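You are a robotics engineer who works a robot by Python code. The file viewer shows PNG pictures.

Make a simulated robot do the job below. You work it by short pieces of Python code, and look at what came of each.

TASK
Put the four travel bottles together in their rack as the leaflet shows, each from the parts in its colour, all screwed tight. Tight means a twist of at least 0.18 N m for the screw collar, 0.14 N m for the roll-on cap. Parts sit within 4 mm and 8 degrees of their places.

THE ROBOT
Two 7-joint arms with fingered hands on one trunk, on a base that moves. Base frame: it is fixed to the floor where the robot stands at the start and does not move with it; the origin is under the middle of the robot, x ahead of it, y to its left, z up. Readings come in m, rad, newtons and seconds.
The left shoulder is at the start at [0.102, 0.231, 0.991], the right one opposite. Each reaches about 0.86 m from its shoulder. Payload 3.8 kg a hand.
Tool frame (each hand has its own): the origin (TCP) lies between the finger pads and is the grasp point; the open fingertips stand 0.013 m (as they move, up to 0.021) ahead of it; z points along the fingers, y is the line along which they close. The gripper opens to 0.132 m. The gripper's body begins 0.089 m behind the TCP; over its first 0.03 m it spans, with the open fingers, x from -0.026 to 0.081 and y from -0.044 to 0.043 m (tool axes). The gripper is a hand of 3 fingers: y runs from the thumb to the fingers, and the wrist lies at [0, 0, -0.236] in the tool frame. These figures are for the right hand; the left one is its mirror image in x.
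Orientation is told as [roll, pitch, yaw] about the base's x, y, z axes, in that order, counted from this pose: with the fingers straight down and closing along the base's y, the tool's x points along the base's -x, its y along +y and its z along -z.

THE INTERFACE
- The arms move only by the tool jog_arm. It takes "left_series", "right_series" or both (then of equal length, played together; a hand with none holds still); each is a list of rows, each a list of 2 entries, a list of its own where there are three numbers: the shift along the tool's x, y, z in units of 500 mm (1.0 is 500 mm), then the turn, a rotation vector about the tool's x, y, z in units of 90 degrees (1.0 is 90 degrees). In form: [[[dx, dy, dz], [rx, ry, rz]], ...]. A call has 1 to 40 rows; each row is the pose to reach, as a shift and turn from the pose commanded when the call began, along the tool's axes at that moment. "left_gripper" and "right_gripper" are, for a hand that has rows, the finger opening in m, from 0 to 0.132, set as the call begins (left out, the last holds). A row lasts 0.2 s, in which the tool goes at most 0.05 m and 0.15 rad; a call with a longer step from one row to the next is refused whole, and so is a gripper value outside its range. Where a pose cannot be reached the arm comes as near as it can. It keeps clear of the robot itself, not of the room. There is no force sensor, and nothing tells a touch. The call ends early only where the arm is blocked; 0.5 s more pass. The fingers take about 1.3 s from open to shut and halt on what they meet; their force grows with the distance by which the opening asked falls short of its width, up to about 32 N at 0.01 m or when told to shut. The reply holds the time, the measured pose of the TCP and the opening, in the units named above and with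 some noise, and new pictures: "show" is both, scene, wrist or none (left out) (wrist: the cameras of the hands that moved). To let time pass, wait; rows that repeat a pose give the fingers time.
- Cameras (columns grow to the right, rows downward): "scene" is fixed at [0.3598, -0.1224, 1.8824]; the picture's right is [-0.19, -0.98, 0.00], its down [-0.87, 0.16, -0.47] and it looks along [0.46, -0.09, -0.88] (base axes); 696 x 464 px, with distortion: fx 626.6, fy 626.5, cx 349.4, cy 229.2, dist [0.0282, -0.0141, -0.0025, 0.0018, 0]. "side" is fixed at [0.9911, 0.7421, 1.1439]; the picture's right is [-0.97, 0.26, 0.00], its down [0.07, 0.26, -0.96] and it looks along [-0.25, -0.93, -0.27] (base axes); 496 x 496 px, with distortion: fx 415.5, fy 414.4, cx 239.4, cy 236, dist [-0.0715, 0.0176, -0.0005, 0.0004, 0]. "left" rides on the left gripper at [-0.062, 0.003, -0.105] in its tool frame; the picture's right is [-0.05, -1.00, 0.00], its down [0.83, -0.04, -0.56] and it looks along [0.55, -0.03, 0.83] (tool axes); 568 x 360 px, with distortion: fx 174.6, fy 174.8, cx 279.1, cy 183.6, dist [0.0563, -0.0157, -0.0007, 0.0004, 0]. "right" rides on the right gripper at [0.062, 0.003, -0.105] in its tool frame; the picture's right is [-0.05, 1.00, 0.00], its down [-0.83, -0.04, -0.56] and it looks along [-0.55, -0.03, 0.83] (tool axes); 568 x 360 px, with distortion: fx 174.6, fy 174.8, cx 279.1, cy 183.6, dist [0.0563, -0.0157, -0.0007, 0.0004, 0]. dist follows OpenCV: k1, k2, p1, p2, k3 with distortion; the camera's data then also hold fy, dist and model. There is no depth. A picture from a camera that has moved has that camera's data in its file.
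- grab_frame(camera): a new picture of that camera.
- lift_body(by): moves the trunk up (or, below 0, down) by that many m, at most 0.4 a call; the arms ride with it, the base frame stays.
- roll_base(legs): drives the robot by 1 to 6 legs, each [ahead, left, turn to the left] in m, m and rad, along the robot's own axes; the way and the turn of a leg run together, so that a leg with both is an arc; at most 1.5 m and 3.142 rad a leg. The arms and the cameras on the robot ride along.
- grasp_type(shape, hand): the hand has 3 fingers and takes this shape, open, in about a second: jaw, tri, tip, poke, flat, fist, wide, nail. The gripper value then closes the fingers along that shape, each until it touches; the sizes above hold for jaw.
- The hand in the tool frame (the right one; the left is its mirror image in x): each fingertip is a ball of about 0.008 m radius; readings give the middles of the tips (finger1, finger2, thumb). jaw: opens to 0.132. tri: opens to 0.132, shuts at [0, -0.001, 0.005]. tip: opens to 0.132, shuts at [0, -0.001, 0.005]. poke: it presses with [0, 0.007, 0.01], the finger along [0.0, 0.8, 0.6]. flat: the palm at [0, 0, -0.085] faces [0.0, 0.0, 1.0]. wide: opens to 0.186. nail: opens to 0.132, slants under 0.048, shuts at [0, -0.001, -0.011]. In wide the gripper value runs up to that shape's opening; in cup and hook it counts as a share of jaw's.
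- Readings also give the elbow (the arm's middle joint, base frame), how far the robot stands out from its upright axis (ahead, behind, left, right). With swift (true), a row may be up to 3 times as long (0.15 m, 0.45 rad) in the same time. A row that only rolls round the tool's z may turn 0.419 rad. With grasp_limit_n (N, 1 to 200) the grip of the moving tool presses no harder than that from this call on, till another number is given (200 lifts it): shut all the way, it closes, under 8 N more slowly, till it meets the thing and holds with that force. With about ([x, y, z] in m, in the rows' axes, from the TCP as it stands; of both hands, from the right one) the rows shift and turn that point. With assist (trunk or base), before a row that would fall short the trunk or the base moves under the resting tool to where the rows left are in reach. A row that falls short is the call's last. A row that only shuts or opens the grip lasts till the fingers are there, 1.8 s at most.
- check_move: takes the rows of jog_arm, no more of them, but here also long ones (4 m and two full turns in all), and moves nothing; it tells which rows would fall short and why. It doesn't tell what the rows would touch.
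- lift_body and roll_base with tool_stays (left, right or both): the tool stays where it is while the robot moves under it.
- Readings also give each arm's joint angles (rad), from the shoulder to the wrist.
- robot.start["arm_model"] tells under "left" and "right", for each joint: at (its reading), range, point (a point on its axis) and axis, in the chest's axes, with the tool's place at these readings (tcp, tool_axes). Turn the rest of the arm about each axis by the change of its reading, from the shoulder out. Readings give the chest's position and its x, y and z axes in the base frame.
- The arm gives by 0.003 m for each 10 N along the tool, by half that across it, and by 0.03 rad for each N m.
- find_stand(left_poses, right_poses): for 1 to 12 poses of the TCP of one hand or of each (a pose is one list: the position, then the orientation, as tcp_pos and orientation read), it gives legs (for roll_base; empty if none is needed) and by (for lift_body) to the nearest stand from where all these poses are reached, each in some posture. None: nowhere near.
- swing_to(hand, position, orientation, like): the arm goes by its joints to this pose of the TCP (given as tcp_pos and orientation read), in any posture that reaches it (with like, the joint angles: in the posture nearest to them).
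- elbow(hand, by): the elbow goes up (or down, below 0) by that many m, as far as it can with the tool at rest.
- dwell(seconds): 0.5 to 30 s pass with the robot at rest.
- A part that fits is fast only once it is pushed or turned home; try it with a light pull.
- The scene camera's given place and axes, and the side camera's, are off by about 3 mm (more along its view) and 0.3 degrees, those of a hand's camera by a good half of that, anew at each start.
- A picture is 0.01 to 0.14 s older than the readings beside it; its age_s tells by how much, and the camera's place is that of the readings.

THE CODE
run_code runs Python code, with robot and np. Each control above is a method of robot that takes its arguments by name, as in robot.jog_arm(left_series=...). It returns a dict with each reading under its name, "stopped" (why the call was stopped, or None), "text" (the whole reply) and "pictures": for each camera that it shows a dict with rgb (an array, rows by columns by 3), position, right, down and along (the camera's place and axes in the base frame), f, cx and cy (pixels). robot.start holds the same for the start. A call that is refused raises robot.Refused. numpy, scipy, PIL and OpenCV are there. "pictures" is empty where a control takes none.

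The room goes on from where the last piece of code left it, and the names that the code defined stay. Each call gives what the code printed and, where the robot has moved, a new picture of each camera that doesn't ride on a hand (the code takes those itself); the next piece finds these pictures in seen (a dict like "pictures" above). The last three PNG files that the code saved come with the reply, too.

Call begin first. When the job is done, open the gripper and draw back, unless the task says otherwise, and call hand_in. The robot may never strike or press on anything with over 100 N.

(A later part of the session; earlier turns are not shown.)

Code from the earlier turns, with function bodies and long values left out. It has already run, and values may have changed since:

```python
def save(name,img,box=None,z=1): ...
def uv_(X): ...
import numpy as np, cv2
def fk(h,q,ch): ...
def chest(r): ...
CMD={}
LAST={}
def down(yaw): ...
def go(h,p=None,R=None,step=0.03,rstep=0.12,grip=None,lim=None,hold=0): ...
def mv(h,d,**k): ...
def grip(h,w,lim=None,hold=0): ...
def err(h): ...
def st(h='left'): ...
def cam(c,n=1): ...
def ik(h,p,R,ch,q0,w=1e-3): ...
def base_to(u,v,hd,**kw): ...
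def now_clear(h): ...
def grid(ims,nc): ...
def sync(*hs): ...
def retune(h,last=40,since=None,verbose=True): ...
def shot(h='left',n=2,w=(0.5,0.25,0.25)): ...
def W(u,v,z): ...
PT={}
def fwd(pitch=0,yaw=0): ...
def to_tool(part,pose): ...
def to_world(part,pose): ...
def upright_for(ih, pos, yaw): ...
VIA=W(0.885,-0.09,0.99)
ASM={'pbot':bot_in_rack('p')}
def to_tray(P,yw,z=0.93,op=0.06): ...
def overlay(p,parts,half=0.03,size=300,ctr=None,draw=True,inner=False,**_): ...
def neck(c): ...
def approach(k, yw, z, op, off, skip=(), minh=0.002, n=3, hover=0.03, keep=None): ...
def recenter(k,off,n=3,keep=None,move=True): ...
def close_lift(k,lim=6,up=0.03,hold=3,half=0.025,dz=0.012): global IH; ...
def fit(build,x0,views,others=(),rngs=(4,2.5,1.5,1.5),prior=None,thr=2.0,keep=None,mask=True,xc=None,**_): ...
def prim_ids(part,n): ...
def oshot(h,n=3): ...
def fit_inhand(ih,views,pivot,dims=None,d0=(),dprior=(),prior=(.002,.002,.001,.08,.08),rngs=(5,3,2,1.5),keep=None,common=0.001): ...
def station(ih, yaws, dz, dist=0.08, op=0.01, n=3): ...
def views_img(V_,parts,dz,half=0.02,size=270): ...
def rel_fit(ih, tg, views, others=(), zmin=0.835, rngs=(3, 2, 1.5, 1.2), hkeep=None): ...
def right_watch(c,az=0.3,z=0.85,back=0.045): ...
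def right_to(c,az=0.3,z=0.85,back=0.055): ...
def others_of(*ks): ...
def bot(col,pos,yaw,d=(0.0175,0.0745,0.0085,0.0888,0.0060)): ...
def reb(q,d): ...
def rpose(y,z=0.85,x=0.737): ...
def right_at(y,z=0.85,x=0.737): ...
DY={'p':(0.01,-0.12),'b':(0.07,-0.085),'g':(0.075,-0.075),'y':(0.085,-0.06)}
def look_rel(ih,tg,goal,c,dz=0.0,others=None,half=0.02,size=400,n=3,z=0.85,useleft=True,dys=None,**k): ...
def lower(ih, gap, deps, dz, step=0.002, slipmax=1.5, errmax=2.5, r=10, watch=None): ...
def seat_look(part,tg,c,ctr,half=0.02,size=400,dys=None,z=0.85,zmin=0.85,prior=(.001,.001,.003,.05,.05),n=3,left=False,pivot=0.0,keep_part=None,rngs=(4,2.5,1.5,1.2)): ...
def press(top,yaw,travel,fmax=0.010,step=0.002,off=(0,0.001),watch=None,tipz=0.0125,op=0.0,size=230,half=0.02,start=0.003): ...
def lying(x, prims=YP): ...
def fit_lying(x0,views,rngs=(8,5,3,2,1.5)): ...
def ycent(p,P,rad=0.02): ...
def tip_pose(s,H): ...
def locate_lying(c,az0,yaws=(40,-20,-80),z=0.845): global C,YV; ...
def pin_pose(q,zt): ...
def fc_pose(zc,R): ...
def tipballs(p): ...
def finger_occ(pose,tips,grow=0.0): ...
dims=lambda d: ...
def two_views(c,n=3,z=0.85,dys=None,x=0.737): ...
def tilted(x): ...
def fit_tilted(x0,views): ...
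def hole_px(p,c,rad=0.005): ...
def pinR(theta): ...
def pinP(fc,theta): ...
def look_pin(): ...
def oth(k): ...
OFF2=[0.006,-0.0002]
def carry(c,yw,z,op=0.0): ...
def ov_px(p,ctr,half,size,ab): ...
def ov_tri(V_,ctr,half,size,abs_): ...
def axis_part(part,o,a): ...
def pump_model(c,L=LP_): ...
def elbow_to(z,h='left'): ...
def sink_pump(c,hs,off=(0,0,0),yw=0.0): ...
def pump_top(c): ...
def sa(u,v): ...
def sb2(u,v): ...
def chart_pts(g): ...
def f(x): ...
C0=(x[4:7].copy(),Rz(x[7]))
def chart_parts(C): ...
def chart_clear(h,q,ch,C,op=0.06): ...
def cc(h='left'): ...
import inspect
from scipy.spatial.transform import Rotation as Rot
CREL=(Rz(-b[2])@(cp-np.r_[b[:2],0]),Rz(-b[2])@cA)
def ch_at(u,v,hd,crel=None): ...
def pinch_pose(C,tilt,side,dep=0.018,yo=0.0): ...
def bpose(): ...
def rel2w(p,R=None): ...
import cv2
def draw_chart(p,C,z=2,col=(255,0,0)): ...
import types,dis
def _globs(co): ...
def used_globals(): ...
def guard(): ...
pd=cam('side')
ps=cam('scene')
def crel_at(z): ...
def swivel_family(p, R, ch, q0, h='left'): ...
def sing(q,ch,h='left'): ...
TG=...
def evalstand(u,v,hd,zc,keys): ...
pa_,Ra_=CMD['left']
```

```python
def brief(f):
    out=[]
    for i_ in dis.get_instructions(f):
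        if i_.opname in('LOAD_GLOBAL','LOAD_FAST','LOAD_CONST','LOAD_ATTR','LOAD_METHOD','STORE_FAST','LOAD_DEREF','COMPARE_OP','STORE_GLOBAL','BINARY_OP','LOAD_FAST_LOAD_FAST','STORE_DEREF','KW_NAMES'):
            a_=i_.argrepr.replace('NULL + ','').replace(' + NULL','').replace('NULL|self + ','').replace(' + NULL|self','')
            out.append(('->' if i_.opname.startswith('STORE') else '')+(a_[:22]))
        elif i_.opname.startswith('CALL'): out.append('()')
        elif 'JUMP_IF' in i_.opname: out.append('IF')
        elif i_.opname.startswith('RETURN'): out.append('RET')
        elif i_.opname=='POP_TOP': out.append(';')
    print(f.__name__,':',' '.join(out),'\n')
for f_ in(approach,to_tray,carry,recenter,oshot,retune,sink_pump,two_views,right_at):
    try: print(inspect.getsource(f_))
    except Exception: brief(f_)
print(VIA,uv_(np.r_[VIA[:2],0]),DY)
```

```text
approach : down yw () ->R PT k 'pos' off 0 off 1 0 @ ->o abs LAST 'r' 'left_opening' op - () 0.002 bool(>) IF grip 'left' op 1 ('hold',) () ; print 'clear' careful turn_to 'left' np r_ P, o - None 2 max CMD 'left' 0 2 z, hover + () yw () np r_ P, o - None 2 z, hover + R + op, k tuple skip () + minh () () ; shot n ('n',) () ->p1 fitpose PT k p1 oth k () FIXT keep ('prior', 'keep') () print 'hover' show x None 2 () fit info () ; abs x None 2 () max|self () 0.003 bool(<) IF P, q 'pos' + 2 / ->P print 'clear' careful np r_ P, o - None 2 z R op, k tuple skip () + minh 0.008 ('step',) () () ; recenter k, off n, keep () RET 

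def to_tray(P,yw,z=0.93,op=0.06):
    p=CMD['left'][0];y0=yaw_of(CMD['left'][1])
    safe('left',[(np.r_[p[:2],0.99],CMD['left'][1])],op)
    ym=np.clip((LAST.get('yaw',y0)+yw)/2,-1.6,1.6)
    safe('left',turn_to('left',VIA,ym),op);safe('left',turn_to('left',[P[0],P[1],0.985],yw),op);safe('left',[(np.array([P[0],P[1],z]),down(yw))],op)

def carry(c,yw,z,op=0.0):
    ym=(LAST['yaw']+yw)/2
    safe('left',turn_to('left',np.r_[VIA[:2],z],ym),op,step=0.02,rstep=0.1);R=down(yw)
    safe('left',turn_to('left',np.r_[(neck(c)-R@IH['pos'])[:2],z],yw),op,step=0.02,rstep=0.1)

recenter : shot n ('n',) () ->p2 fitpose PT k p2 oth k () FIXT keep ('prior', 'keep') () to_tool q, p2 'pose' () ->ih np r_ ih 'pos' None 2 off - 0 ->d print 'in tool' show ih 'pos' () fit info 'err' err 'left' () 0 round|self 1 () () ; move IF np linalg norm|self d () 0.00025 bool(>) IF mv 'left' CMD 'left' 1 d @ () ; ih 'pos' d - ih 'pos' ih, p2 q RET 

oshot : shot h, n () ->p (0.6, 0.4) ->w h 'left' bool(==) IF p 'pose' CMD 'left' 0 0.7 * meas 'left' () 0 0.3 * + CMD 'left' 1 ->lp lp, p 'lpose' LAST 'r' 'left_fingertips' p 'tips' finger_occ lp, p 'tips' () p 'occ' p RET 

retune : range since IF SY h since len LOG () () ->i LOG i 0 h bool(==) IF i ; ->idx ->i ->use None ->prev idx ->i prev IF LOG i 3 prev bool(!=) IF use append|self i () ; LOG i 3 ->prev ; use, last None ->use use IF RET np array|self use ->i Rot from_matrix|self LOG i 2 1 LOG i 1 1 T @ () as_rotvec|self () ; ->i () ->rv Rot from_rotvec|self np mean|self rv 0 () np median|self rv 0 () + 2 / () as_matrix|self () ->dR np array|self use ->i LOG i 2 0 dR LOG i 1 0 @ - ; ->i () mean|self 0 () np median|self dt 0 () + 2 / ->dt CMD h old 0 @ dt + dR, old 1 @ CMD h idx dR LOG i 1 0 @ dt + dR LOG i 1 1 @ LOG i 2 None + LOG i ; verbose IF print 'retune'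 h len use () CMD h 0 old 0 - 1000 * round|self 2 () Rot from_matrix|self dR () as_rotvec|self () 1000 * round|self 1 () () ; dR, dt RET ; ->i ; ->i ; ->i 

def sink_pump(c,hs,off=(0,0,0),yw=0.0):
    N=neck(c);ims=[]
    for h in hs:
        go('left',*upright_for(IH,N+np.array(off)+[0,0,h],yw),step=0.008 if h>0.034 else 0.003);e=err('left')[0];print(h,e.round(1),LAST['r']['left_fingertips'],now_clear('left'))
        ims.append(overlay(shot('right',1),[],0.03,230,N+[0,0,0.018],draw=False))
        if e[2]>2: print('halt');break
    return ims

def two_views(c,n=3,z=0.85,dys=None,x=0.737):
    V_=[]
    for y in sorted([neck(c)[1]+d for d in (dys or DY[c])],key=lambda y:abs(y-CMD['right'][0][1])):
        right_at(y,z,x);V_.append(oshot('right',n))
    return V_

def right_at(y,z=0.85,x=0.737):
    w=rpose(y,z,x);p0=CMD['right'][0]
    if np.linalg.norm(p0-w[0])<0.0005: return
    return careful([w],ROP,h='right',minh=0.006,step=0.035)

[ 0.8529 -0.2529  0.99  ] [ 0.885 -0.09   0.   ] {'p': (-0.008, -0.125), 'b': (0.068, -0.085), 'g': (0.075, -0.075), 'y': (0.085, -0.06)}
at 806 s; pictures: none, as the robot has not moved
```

```python
def posture_ok(verbose=False):
    q_=LAST['r']['left_joint angles'];c_=chart_clear('left',np.array(q_),chest(LAST['r']),C0,max(LAST['r']['left_opening'],0.01))
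    if verbose: print('  q',np.round(q_,2),'elb z',round(LAST['r']['left_elbow'][2],3),c_)
    return q_[0]>1.0 and q_[1]<2.40,c_
def walk(p,yaw=None,R=None,seg=0.06,rseg=0.45,step=0.02,rstep=0.1,verbose=False,minc=0.03):
    """short segments with a check of the real posture after each; yaw is unwrapped (LAST['yaw'])"""
    pa,Ra=CMD['left'];p=np.array(p,float)
    if R is None:
        ya=LAST['yaw'];yaw=ya if yaw is None else yaw;ang=abs(yaw-ya)
        Rof=lambda t:down(ya+t*(yaw-ya))
    else:
        rv=Rot.from_matrix(R@Ra.T).as_rotvec();ang=np.linalg.norm(rv);Rof=lambda t:Rot.from_rotvec(t*rv).as_matrix()@Ra
    n=max(1,int(np.ceil(max(np.linalg.norm(p-pa)/seg,ang/rseg))))
    for k in range(1,n+1):
        t=k/n;go('left',pa+t*(p-pa),Rof(t),step=step,rstep=rstep)
        if R is None: LAST['yaw']=ya+t*(yaw-ya)
        ok_,c_=posture_ok(verbose);e_=err('left')[0]
        if c_[0]<0.06 and c_[1] in('upper','fore','elbow') and LAST['r']['left_elbow'][2]<1.22:
            elbow_to(1.25);ok_,c_=posture_ok(True)
        if not ok_ or c_[0]<minc or np.linalg.norm(e_)>6 or LAST['r']['stopped']:
            st('left');raise RuntimeError(('walk halted',ok_,c_,e_,LAST['r']['stopped']))
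    posture_ok(True)
guard()
LAST['yaw']=0.878
walk(W(0.885,-0.05,1.08),1.0,verbose=True)
walk(W(0.89,0.15,1.0),np.radians(80),verbose=True)
Pp=PT['ppump']['pos']
walk(np.r_[Pp[:2],0.96],np.radians(80),verbose=True)
retune('left');st('left')
```

```text
q [ 2.15  1.   -1.83  1.36 -1.02  1.48  0.99] elb z 1.356 (0.072, 'tip')
  q [ 2.12  1.12 -1.85  1.43 -1.06  1.46  0.96] elb z 1.347 (0.076, 'tip')
  q [ 2.11  1.23 -1.91  1.46 -1.08  1.43  0.91] elb z 1.344 (0.097, 'tip')
  q [ 2.11  1.23 -1.91  1.46 -1.08  1.43  0.91] elb z 1.344 (0.097, 'tip')
  q [ 2.1   1.38 -1.94  1.62 -1.13  1.39  1.02] elb z 1.336 (0.086, 'fing')
  q [ 2.09  1.52 -1.97  1.74 -1.19  1.36  1.09] elb z 1.328 (0.076, 'fing')
  q [ 2.07  1.67 -2.    1.84 -1.26  1.34  1.14] elb z 1.312 (0.07, 'fing')
  q [ 2.04  1.8  -2.01  1.9  -1.31  1.33  1.17] elb z 1.298 (0.069, 'fing')
  q [ 2.04  1.8  -2.01  1.9  -1.31  1.33  1.17] elb z 1.298 (0.069, 'fing')
  q [ 2.    1.96 -2.01  1.94 -1.37  1.34  1.07] elb z 1.284 (0.067, 'fing')
  q [ 2.08  2.11 -2.13  1.94 -1.43  1.36  0.95] elb z 1.265 (0.067, 'fing')
  q [ 2.02  2.24 -2.12  1.92 -1.46  1.36  0.8 ] elb z 1.252 (0.07, 'fing')
  q [ 2.02  2.24 -2.12  1.92 -1.46  1.36  0.8 ] elb z 1.252 (0.07, 'fing')
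retune left 10 [-0.26  0.58 -0.78] [-3.7 -2.2 -1.4]
left cmd [0.9298 0.1523 0.9592] ori [-0.003  0.003  1.395] err mm [-1.   0.   1.2] mrad [-1. -4.  0.] open 0.0391 q [2.021, 2.241, -2.115, 1.918, -1.463, 1.363, 0.798] elb [0.7403, 0.3781, 1.252]
at 817 s; pictures: scene, side
```

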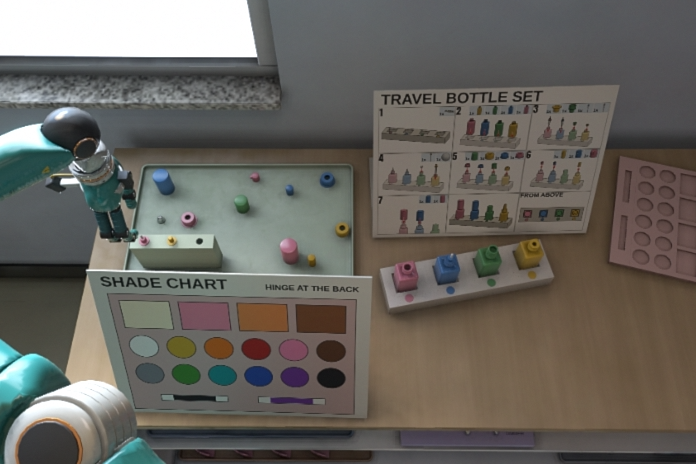

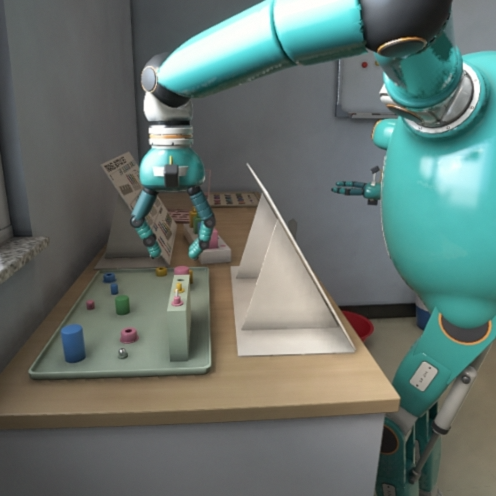

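```python
print(PT['ppump']['pos'],PT['ppump']['prims'])
IH,p2_,q2_=approach('ppump',np.radians(80),0.8937,0.016,OFF2)
posture_ok(True)
ims=[overlay(p2_,[q2_],0.025,400,q2_['pos']+[0,0,0.012])]
save('a.png',grid(ims,1))
```

```text
[0.93   0.1517 0.872 ] [('cyl', 0.009, 0, 0.0015), ('cyl', 0.0052, 0.0015, 0.0101), ('cyl', 0.0017, 0.0101, 0.0226)]
clear (0.0368, 'blk')
hover [ 0.37 -0.2 ] ([83], 0.13)
clear (0.0078, 'blk')
in tool [ 6.11 -0.63 22.06] ([91], 0.09) err [-0.8  0.2  0.4]
  q [ 1.8   2.13 -2.17  1.89 -1.44  1.08  0.79] elb z 1.269 (0.091, 'hand')
at 821 s; pictures: scene, side, a.png
```

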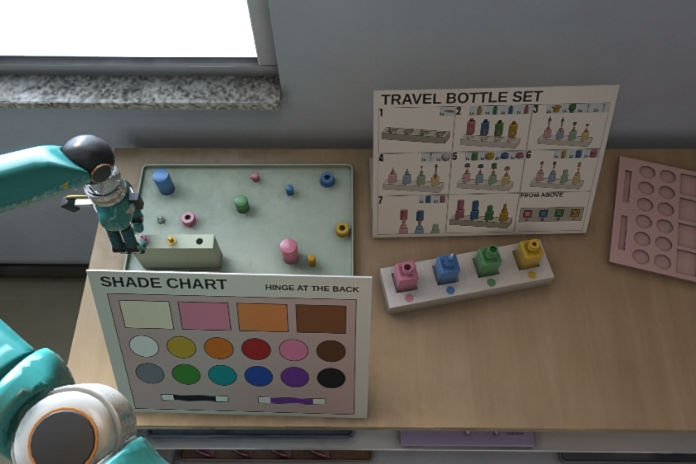

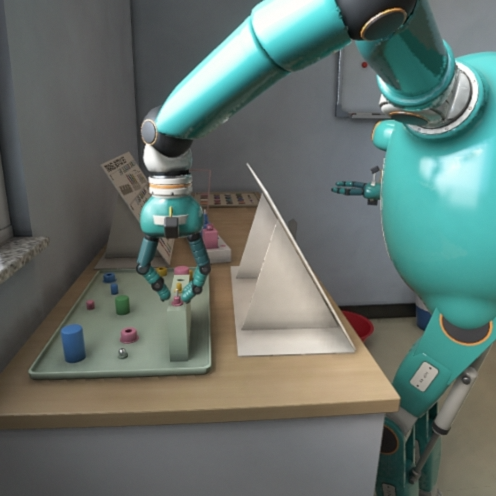

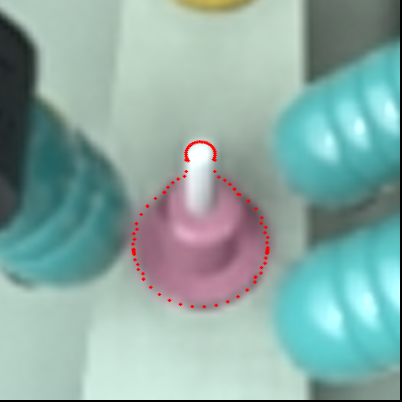

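```python
grip('left',0.005,hold=2)
IH,p2_,q2_=recenter('ppump',OFF2)
ims=[overlay(p2_,[q2_],0.025,400,q2_['pos']+[0,0,0.012])]
grip('left',0.0,lim=3,hold=4);print(LAST['r']['left_fingertips'],LAST['r']['left_opening'])
p3_=shot();ims.append(overlay(p3_,[to_world(IH,p3_['pose'])],0.025,400,q2_['pos']+[0,0,0.012]))
mv('left',[0,0,0.02],step=0.004);st('left')
p3_=shot();w3_=to_world(IH,p3_['pose']);ims.append(overlay(p3_,[w3_],0.025,400,w3_['pos']+[0,0,0.012]))
save('a.png',grid(ims,3))
```

```text
in tool [ 6.15  0.4  21.69] ([8], 0.02) err [-0.1  1.3  0.2]
[[-0.0119, 0.0052, 0.0043], [0.0123, 0.0077, 0.0056], [-0.0003, -0.0062, 0.0035]] 0.0
left cmd [0.9308 0.1573 0.9137] ori [0.    0.    1.396] err mm [ 0.2 -0.5  2.4] mrad [ 4.  2. -1.] open 0.0 q [1.81, 2.168, -2.107, 1.902, -1.429, 1.154, 0.784] elb [0.7491, 0.3633, 1.2696]
at 826 s; pictures: scene, side, a.png
```

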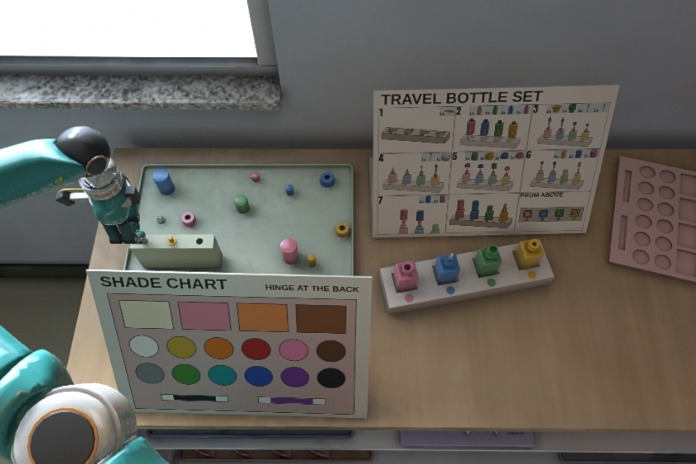

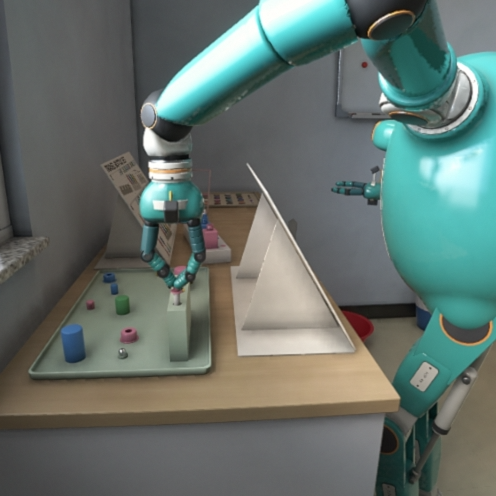

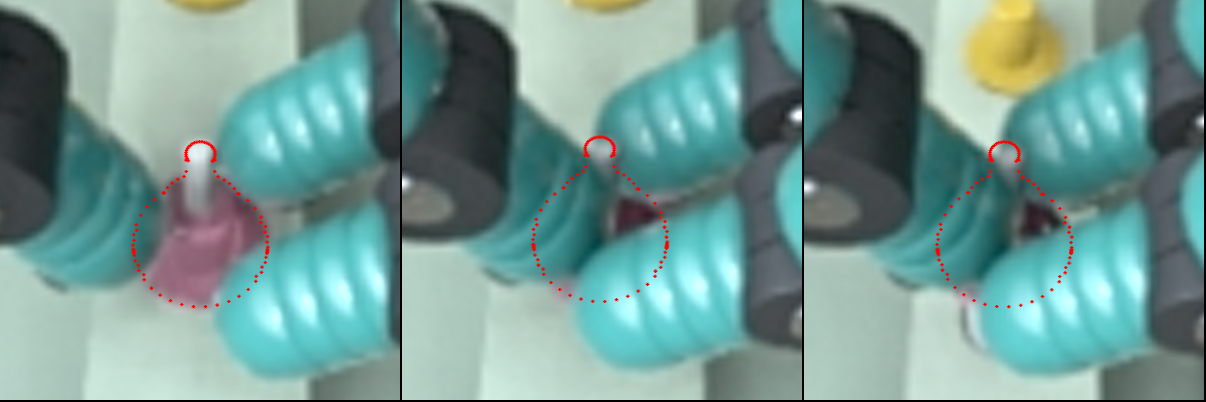

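```python
pd=cam('side');im1=overlay(pd,[],0.08,400,np.r_[Pp[:2],0.91],draw=False)
for k_ in range(3):
    mv('left',[0,0,0.0305],step=0.007);posture_ok(True)
IH={**pump_model('p'),'pos':IH['pos'],'R':IH['R']}
pd=cam('side');im2=overlay(pd,[],0.08,400,np.r_[Pp[:2],0.94],draw=False)
p3_=shot();w3_=to_world(IH,p3_['pose']);im3=overlay(p3_,[w3_],0.05,400,w3_['pos']+[0,0,-0.02])
save('a.png',grid([im1,im2,im3],3));print(LAST['r']['left_fingertips'],IH['pos'])
```

```text
q [ 1.82  2.21 -2.01  1.92 -1.41  1.26  0.78] elb z 1.27 (0.077, 'fing')
  q [ 1.83  2.23 -1.92  1.92 -1.39  1.36  0.77] elb z 1.272 (0.065, 'fing')
  q [ 1.88  2.25 -1.87  1.9  -1.38  1.47  0.77] elb z 1.265 (0.062, 'fing')
[[-0.0119, 0.0052, 0.0043], [0.0123, 0.0077, 0.0056], [-0.0003, -0.0062, 0.0035]] [ 0.006  -0.0002  0.0217]
at 830 s; pictures: scene, side, a.png
```

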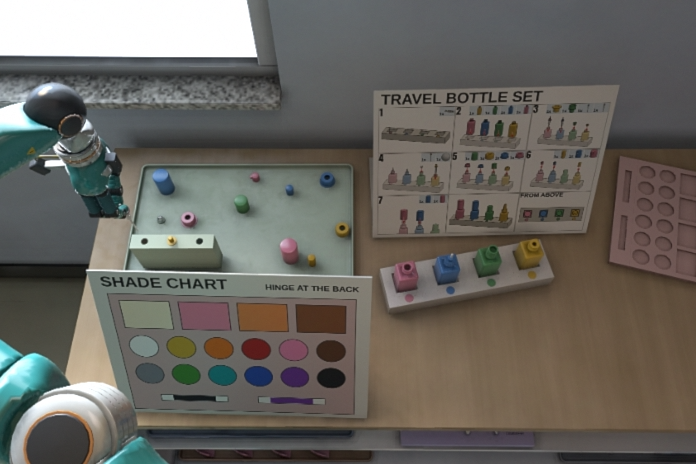

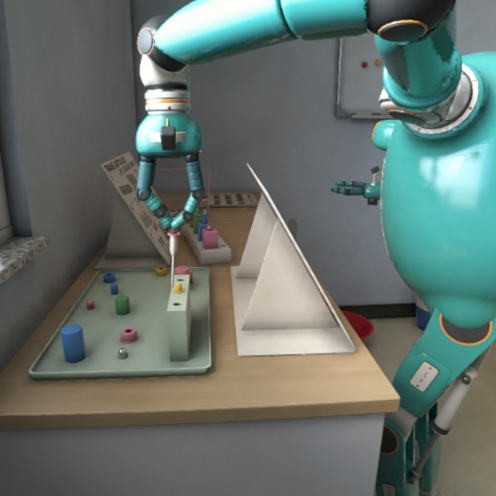

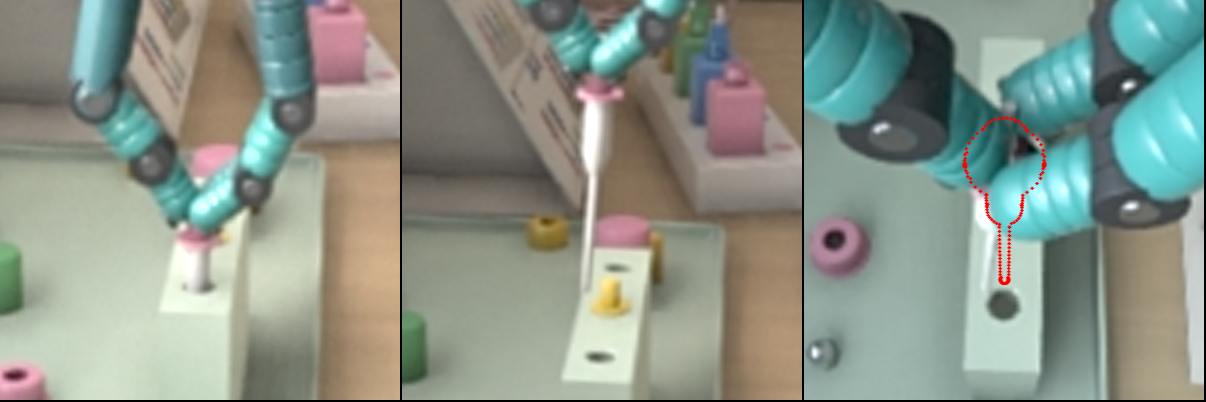

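```python
guard()
walk(W(0.885,0.15,1.015),np.radians(70))
walk(W(0.885,-0.05,1.015),0.6)
walk(np.r_[(neck('p')-down(0.0)@IH['pos'])[:2],1.008],0.0)
retune('left');st('left')
go('right',np.array([0.55,-0.46,0.92]),fwd(0,0),step=0.03,rstep=0.08);st('right');print(now_clear('right'))
go('right',np.array([0.66,-0.44,0.88]),fwd(0,0),step=0.03);st('right');print(now_clear('right'))
print(rpose(-0.43,0.885,0.737))
```

```text
q [ 1.87  1.81 -1.78  1.9  -1.3   1.41  1.02] elb z 1.296 (0.066, 'fing')
  q [ 1.8   1.21 -1.66  1.48 -1.25  1.41  0.58] elb z 1.291 (0.081, 'fing')
  q [ 1.82  0.92 -1.62  1.31 -1.25  1.43  0.11] elb z 1.28 (0.059, 'fing')
retune left 30 [ 0.02 -0.16 -0.68] [3.9 1.2 0.2]
left cmd [ 0.7924 -0.3044  1.0073] ori [0.004 0.001 0.   ] err mm [ 0.6 -0.3  0.1] mrad [ 4. -0.  3.] open 0.0 q [1.815, 0.923, -1.616, 1.309, -1.255, 1.433, 0.11] elb [0.7974, -0.009, 1.2797]
right cmd [ 0.55 -0.46  0.92] ori [-3.142  1.571  0.   ] err mm [ 1.   0.4 -0.4] mrad [-1. -0. -4.] open 0.0412 q [0.915, 1.002, -1.323, 1.627, 1.005, 0.48, 1.709] elb [0.0583, -0.4135, 1.0678]
(0.215, 'chart', 'fing')
right cmd [ 0.66 -0.44  0.88] ori [3.142 1.571 0.   ] err mm [-0.6  0.1  0.8] mrad [-1. -4. -5.] open 0.0412 q [0.986, 0.646, -1.333, 1.286, 0.984, 0.452, 1.702] elb [0.1626, -0.3983, 1.0198]
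(0.16, 'chart', 'fing')
(array([ 0.737, -0.43 ,  0.885]), array([[ 0.    ,  0.05  ,  0.9988],
       [ 0.    , -0.9988,  0.05  ],
       [ 1.    ,  0.    ,  0.    ]]))
at 844 s; pictures: scene, side
```

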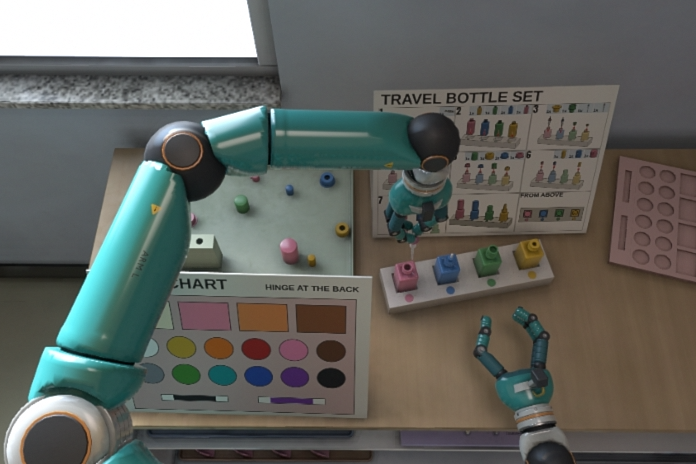

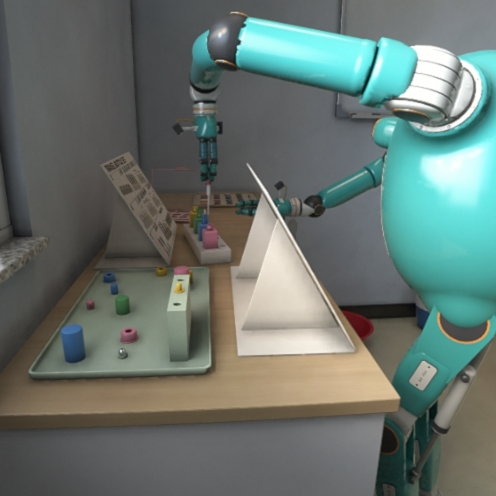

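```python
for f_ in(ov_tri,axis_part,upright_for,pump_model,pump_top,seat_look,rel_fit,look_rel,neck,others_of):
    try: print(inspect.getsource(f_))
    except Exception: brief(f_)
V_=two_views('p',z=0.885);st('right');retune('right')
V_+=two_views('p',z=0.885)[::-1]
V_=V_[2:]
Np=neck('p');wp=to_world(IH,CMD['left'])
ims=[overlay(v_,[ASM['pb'] if 'pb' in ASM else list(ASM.values())[0],wp],0.07,600,Np+[0,0,0.055]) for v_ in V_]
save('a.png',grid(ims,2));print(ASM.keys())
```

```text
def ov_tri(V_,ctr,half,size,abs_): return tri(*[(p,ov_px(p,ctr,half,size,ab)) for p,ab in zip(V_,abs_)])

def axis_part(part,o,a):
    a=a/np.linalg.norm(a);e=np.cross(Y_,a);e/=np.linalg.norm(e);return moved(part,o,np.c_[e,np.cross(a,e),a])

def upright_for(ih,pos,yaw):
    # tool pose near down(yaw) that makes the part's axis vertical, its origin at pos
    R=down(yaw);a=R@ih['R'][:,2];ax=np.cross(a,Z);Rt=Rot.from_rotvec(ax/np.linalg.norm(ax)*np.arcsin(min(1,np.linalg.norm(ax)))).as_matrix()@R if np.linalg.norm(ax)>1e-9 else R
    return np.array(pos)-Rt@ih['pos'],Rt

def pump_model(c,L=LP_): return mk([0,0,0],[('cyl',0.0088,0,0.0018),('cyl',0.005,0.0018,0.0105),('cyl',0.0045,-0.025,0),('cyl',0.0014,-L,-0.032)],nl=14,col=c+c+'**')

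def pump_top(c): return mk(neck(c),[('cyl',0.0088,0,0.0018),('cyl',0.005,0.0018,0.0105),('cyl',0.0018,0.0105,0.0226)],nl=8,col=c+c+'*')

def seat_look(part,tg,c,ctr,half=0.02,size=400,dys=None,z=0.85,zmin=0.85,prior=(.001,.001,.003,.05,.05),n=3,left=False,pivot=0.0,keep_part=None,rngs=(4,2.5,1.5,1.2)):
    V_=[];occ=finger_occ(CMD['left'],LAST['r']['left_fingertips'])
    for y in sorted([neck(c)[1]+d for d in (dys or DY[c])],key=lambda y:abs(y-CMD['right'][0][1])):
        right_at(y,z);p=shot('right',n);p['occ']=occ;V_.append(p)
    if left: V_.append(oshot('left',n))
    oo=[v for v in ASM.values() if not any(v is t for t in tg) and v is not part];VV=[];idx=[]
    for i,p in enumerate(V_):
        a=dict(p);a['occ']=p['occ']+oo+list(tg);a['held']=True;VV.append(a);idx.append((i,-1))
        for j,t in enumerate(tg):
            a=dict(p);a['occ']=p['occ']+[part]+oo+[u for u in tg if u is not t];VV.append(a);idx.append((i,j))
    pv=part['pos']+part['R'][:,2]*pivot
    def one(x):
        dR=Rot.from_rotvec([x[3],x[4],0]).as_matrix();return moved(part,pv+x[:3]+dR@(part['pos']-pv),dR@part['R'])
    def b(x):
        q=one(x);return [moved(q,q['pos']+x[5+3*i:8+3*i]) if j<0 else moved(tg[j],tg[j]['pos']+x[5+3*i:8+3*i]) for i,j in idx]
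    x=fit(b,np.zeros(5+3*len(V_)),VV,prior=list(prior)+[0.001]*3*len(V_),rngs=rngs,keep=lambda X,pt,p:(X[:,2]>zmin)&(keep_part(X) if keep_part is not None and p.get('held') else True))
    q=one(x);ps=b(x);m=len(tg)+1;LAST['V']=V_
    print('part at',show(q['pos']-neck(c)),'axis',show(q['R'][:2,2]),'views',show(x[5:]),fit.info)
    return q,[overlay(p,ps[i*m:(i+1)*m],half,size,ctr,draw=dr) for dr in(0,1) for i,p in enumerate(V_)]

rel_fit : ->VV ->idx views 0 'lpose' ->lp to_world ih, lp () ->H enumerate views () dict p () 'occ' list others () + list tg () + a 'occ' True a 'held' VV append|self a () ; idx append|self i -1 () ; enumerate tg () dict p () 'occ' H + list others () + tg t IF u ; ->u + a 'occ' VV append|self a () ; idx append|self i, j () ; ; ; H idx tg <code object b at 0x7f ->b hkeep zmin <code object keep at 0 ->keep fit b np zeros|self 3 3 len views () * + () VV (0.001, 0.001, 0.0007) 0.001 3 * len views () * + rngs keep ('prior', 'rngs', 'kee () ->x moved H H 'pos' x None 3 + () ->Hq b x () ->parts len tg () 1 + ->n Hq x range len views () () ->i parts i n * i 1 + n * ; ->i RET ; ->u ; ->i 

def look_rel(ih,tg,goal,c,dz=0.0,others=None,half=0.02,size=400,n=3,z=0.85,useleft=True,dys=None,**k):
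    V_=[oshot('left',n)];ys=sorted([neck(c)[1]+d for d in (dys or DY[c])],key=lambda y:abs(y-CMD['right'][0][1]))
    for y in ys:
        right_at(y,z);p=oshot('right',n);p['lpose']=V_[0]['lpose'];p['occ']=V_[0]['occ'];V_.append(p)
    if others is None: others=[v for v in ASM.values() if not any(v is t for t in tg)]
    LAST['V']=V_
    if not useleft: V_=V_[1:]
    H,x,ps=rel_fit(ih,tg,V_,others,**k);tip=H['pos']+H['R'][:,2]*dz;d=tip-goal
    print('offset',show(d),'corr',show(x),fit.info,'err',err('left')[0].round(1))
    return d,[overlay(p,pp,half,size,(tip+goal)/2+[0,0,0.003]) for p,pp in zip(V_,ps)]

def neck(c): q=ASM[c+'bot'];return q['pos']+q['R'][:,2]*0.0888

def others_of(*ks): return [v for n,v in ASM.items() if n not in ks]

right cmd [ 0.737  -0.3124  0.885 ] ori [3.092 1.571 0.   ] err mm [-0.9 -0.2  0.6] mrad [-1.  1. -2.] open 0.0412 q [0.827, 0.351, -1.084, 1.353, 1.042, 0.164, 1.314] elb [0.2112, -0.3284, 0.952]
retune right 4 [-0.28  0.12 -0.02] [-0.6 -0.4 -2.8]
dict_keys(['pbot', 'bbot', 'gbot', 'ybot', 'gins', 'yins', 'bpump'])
at 847 s; pictures: scene, side, a.png
```

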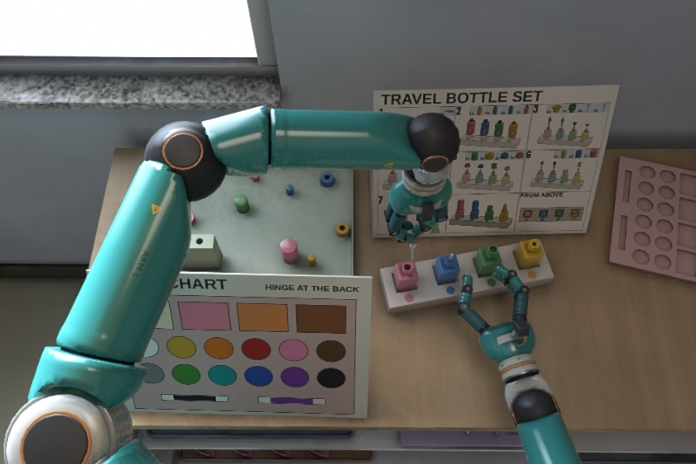

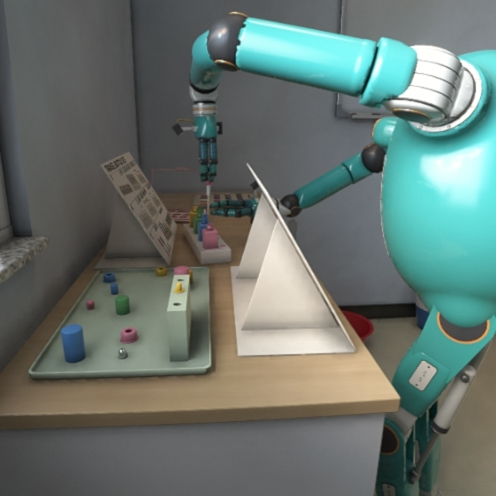

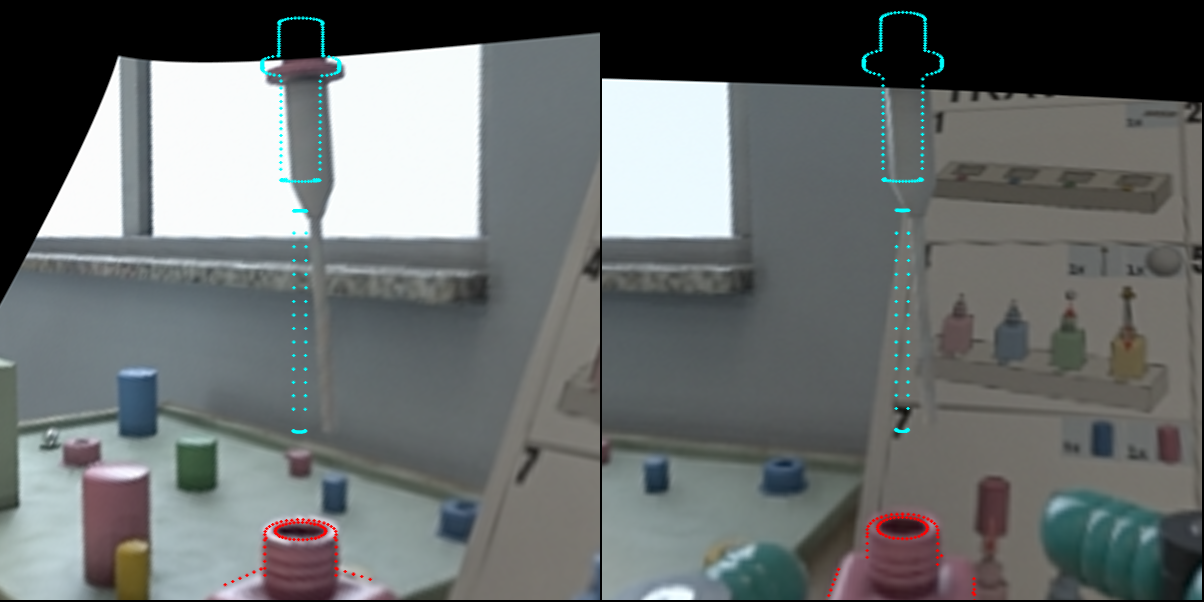

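```python
ctr_=Np+[0,0,0.055]
tip_=ov_tri(V_,ctr_,0.07,600,[(328,431),(328,428)]);cone_=ov_tri(V_,ctr_,0.07,600,[(311,181),(312,180)])
print(tip_,cone_)
tip_=np.array(tip_[0] if isinstance(tip_,tuple) else tip_);cone_=np.array(cone_[0] if isinstance(cone_,tuple) else cone_)
ax_=(cone_-tip_)/np.linalg.norm(cone_-tip_);print(ax_,(tip_-Np)*1000)
wp=axis_part(pump_model('p'),tip_+ax_*0.0836,ax_);IH=to_tool(wp,CMD['left']);print(IH['pos'],IH['R'][:,2])
go('left',*upright_for(IH,Np+[0,0,0.0836+0.008],0.0),step=0.004,rstep=0.02);st('left')
V_=two_views('p',z=0.87);wp=to_world(IH,CMD['left'])
ctr_=Np+[0,0,0.04]
ims=[overlay(v_,[ASM['pbot'],wp],0.055,600,ctr_) for v_ in V_]
save('a.png',grid(ims,2))
```

```text
(array([ 0.7887, -0.311 ,  0.9021]), array([0.0003, 0.0003])) (array([ 0.7871, -0.3071,  0.9604]), array([0.0001, 0.0001]))
[-0.0274  0.0655  0.9975] [ 2.2942 -6.5358 24.264 ]
[ 0.006  -0.0012  0.0219] [ 0.0286  0.0693 -0.9972]
left cmd [ 0.793  -0.3048  0.9911] ori [0.069 0.029 0.001] err mm [ 0.6 -0.5  0.4] mrad [-3. -6.  4.] open 0.0 q [1.784, 0.867, -1.625, 1.216, -1.234, 1.471, 0.066] elb [0.7879, -0.0263, 1.2662]
at 850 s; pictures: scene, side, a.png
```

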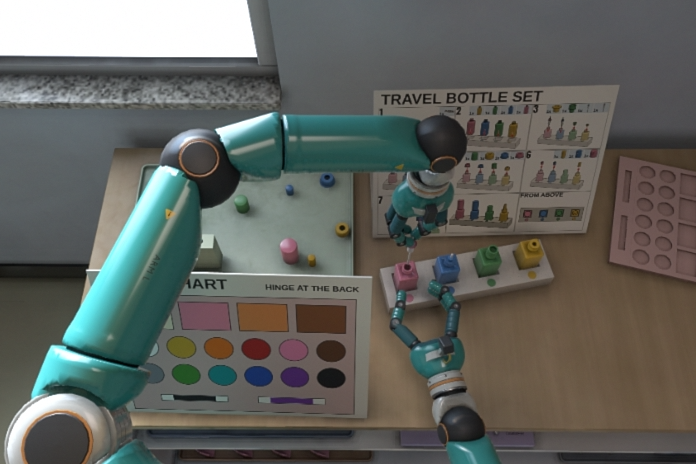

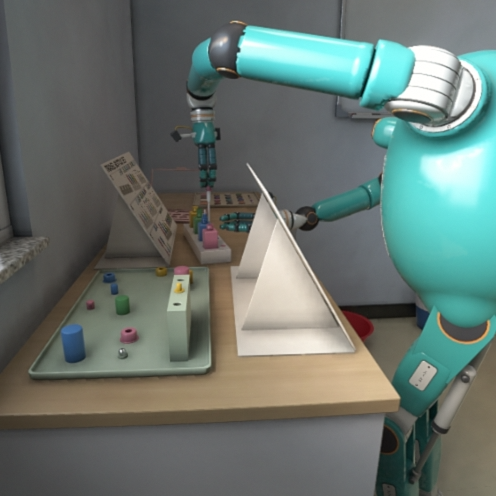

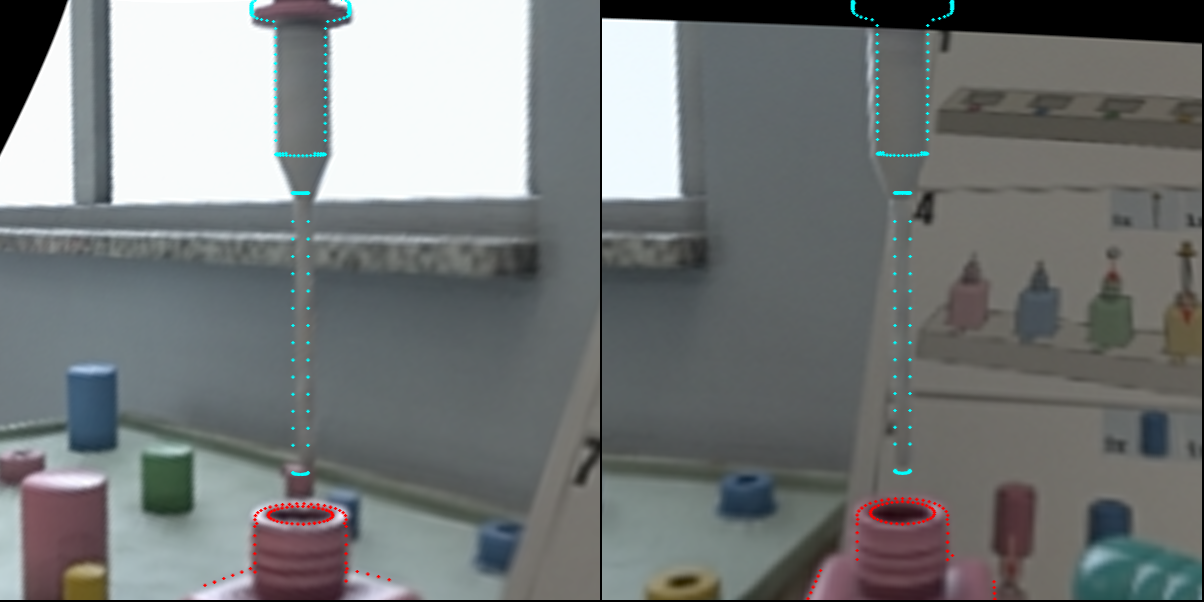

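```python
right_at(Np[1]+DY['p'][0],0.85)
ims=sink_pump('p',[0.07,0.05,0.036,0.028,0.02,0.010,0.003,0.0008],off=(-0.0005,0,0))
save('a.png',grid(ims,4));posture_ok(True)
```

```text
0.07 [2.2 0.1 0.5] [[-0.0119, 0.0052, 0.0043], [0.0123, 0.0077, 0.0056], [-0.0003, -0.0062, 0.0035]] (0.051, 'chart', 'fing')
0.05 [ 0.3 -0.4  0.5] [[-0.0119, 0.0052, 0.0043], [0.0123, 0.0077, 0.0056], [-0.0003, -0.0062, 0.0035]] (0.046, 'chart', 'fing')
0.036 [ 1.  -1.   0.5] [[-0.0119, 0.0052, 0.0043], [0.0123, 0.0077, 0.0056], [-0.0003, -0.0062, 0.0035]] (0.043, 'chart', 'fing')
0.028 [0.1 0.7 0.3] [[-0.0119, 0.0052, 0.0043], [0.0123, 0.0077, 0.0056], [-0.0003, -0.0062, 0.0035]] (0.043, 'chart', 'fing')
0.02 [-0.1 -0.8 -0.1] [[-0.0119, 0.0052, 0.0043], [0.0123, 0.0077, 0.0056], [-0.0003, -0.0062, 0.0035]] (0.041, 'chart', 'fing')
0.01 [1.  0.2 1.2] [[-0.0119, 0.0052, 0.0043], [0.0123, 0.0077, 0.0056], [-0.0003, -0.0062, 0.0035]] (0.039, 'chart', 'fing')
0.003 [ 0.9 -0.4 -1.1] [[-0.0119, 0.0052, 0.0043], [0.0123, 0.0077, 0.0056], [-0.0003, -0.0062, 0.0035]] (0.038, 'chart', 'fing')
0.0008 [1.3 0.8 0.2] [[-0.0119, 0.0052, 0.0043], [0.0123, 0.0077, 0.0056], [-0.0003, -0.0062, 0.0035]] (0.038, 'chart', 'fing')
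  q [ 1.65  0.81 -1.66  1.2  -1.31  1.33  0.08] elb z 1.218 (0.078, 'hand')
at 858 s; pictures: scene, side, a.png
```

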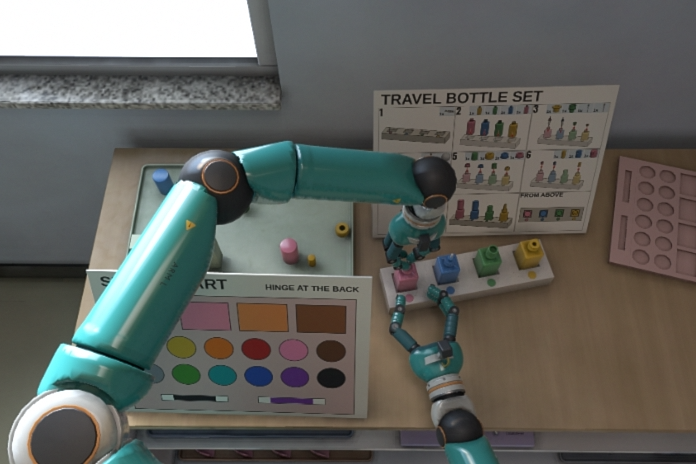

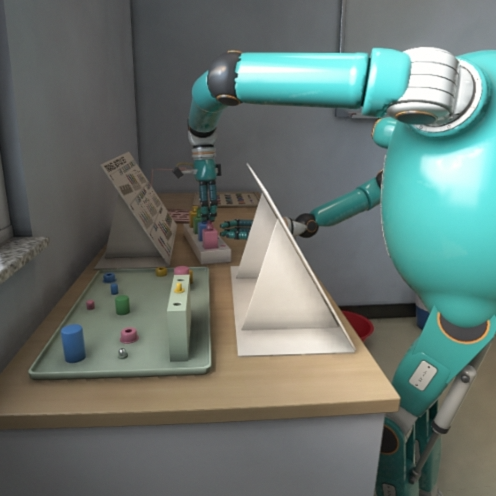

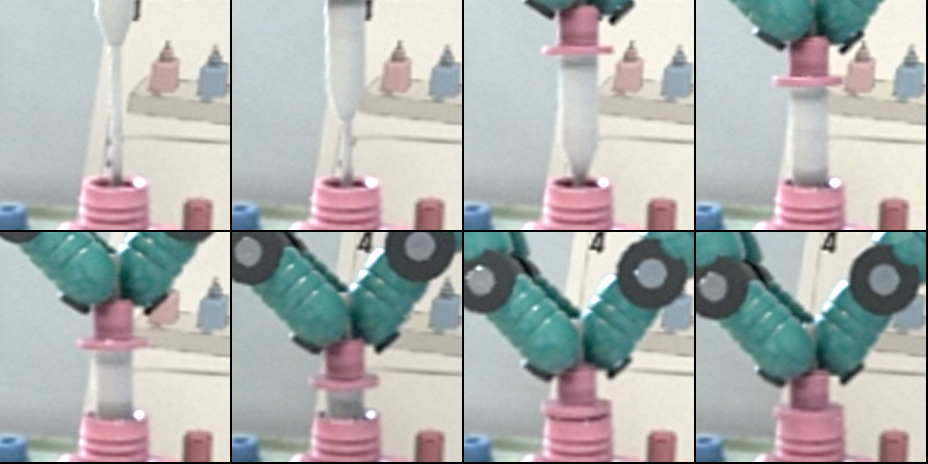

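```python
grip('left',0.02,hold=2)
mv('left',[0,0,0.03],step=0.008)
go('left',np.r_[CMD['left'][0][:2],0.97],down(0.0),step=0.015);LAST['yaw']=0.0;posture_ok(True)
ASM['ppump']=pump_top('p')
q_,ims=seat_look(ASM['ppump'],[ASM['pbot']],'p',Np+[0,0,0.006],half=0.022,size=300);ASM['ppump']=q_
q_,ims2=seat_look(ASM['bpump'],[ASM['bbot']],'b',neck('b')+[0,0,0.006],half=0.022,size=300)
save('a.png',grid(ims+ims2,4))
```

```text
q [ 1.75  0.91 -1.64  1.32 -1.29  1.36  0.12] elb z 1.26 (0.063, 'fing')
part at [-0.92  0.46  2.94] axis [34.89 23.29] views [-1.14 -0.12 -1.48 -0.69 -1.25 -1.03] ([118, 34, 112, 28], 0.19)
part at [-1.34 -0.79  1.9 ] axis [ 23.33 -15.06] views [-0.72 -0.53 -0.48 -1.02  0.72  0.1 ] ([115, 27, 122, 24], 0.15)
at 866 s; pictures: scene, side, a.png
```

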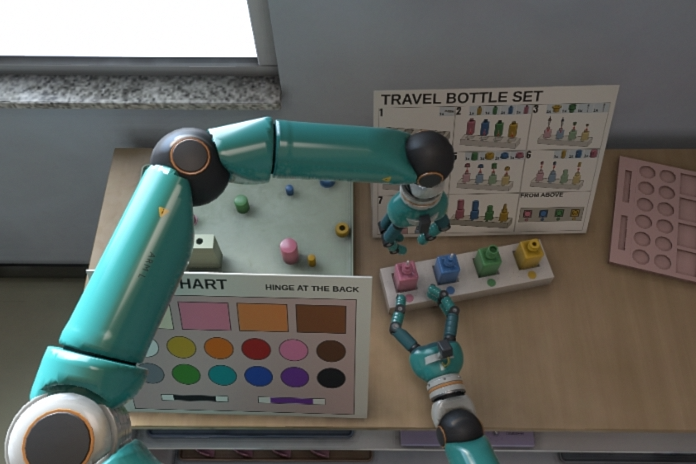

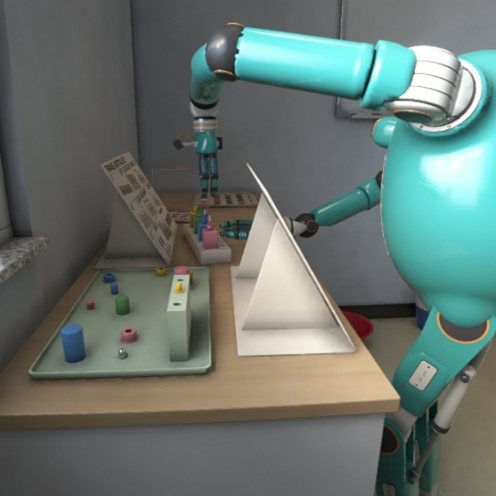

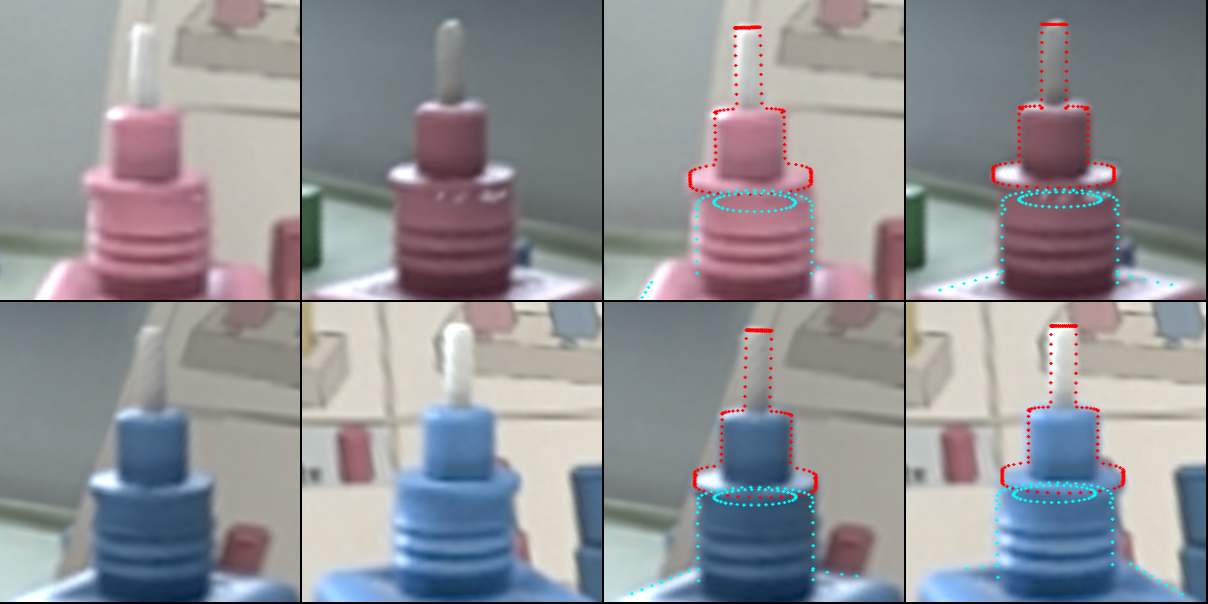

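```python
V2_=two_views('p',z=0.87)
V2_=sorted(V2_,key=lambda v:v['position'][1]);V1_=sorted(V_,key=lambda v:v['position'][1])
ims=[overlay(v_,[],0.016,300,Np+[0,0,0.0],draw=False) for v_ in (V1_[0],V2_[0],V1_[1],V2_[1])]
im=grid(ims,4).copy()
for y_ in range(0,300,50): cv2.line(im,(0,y_),(im.shape[1],y_),(255,255,0),1)
save('a.png',im)
```

```text
at 868 s; pictures: scene, side, a.png
```

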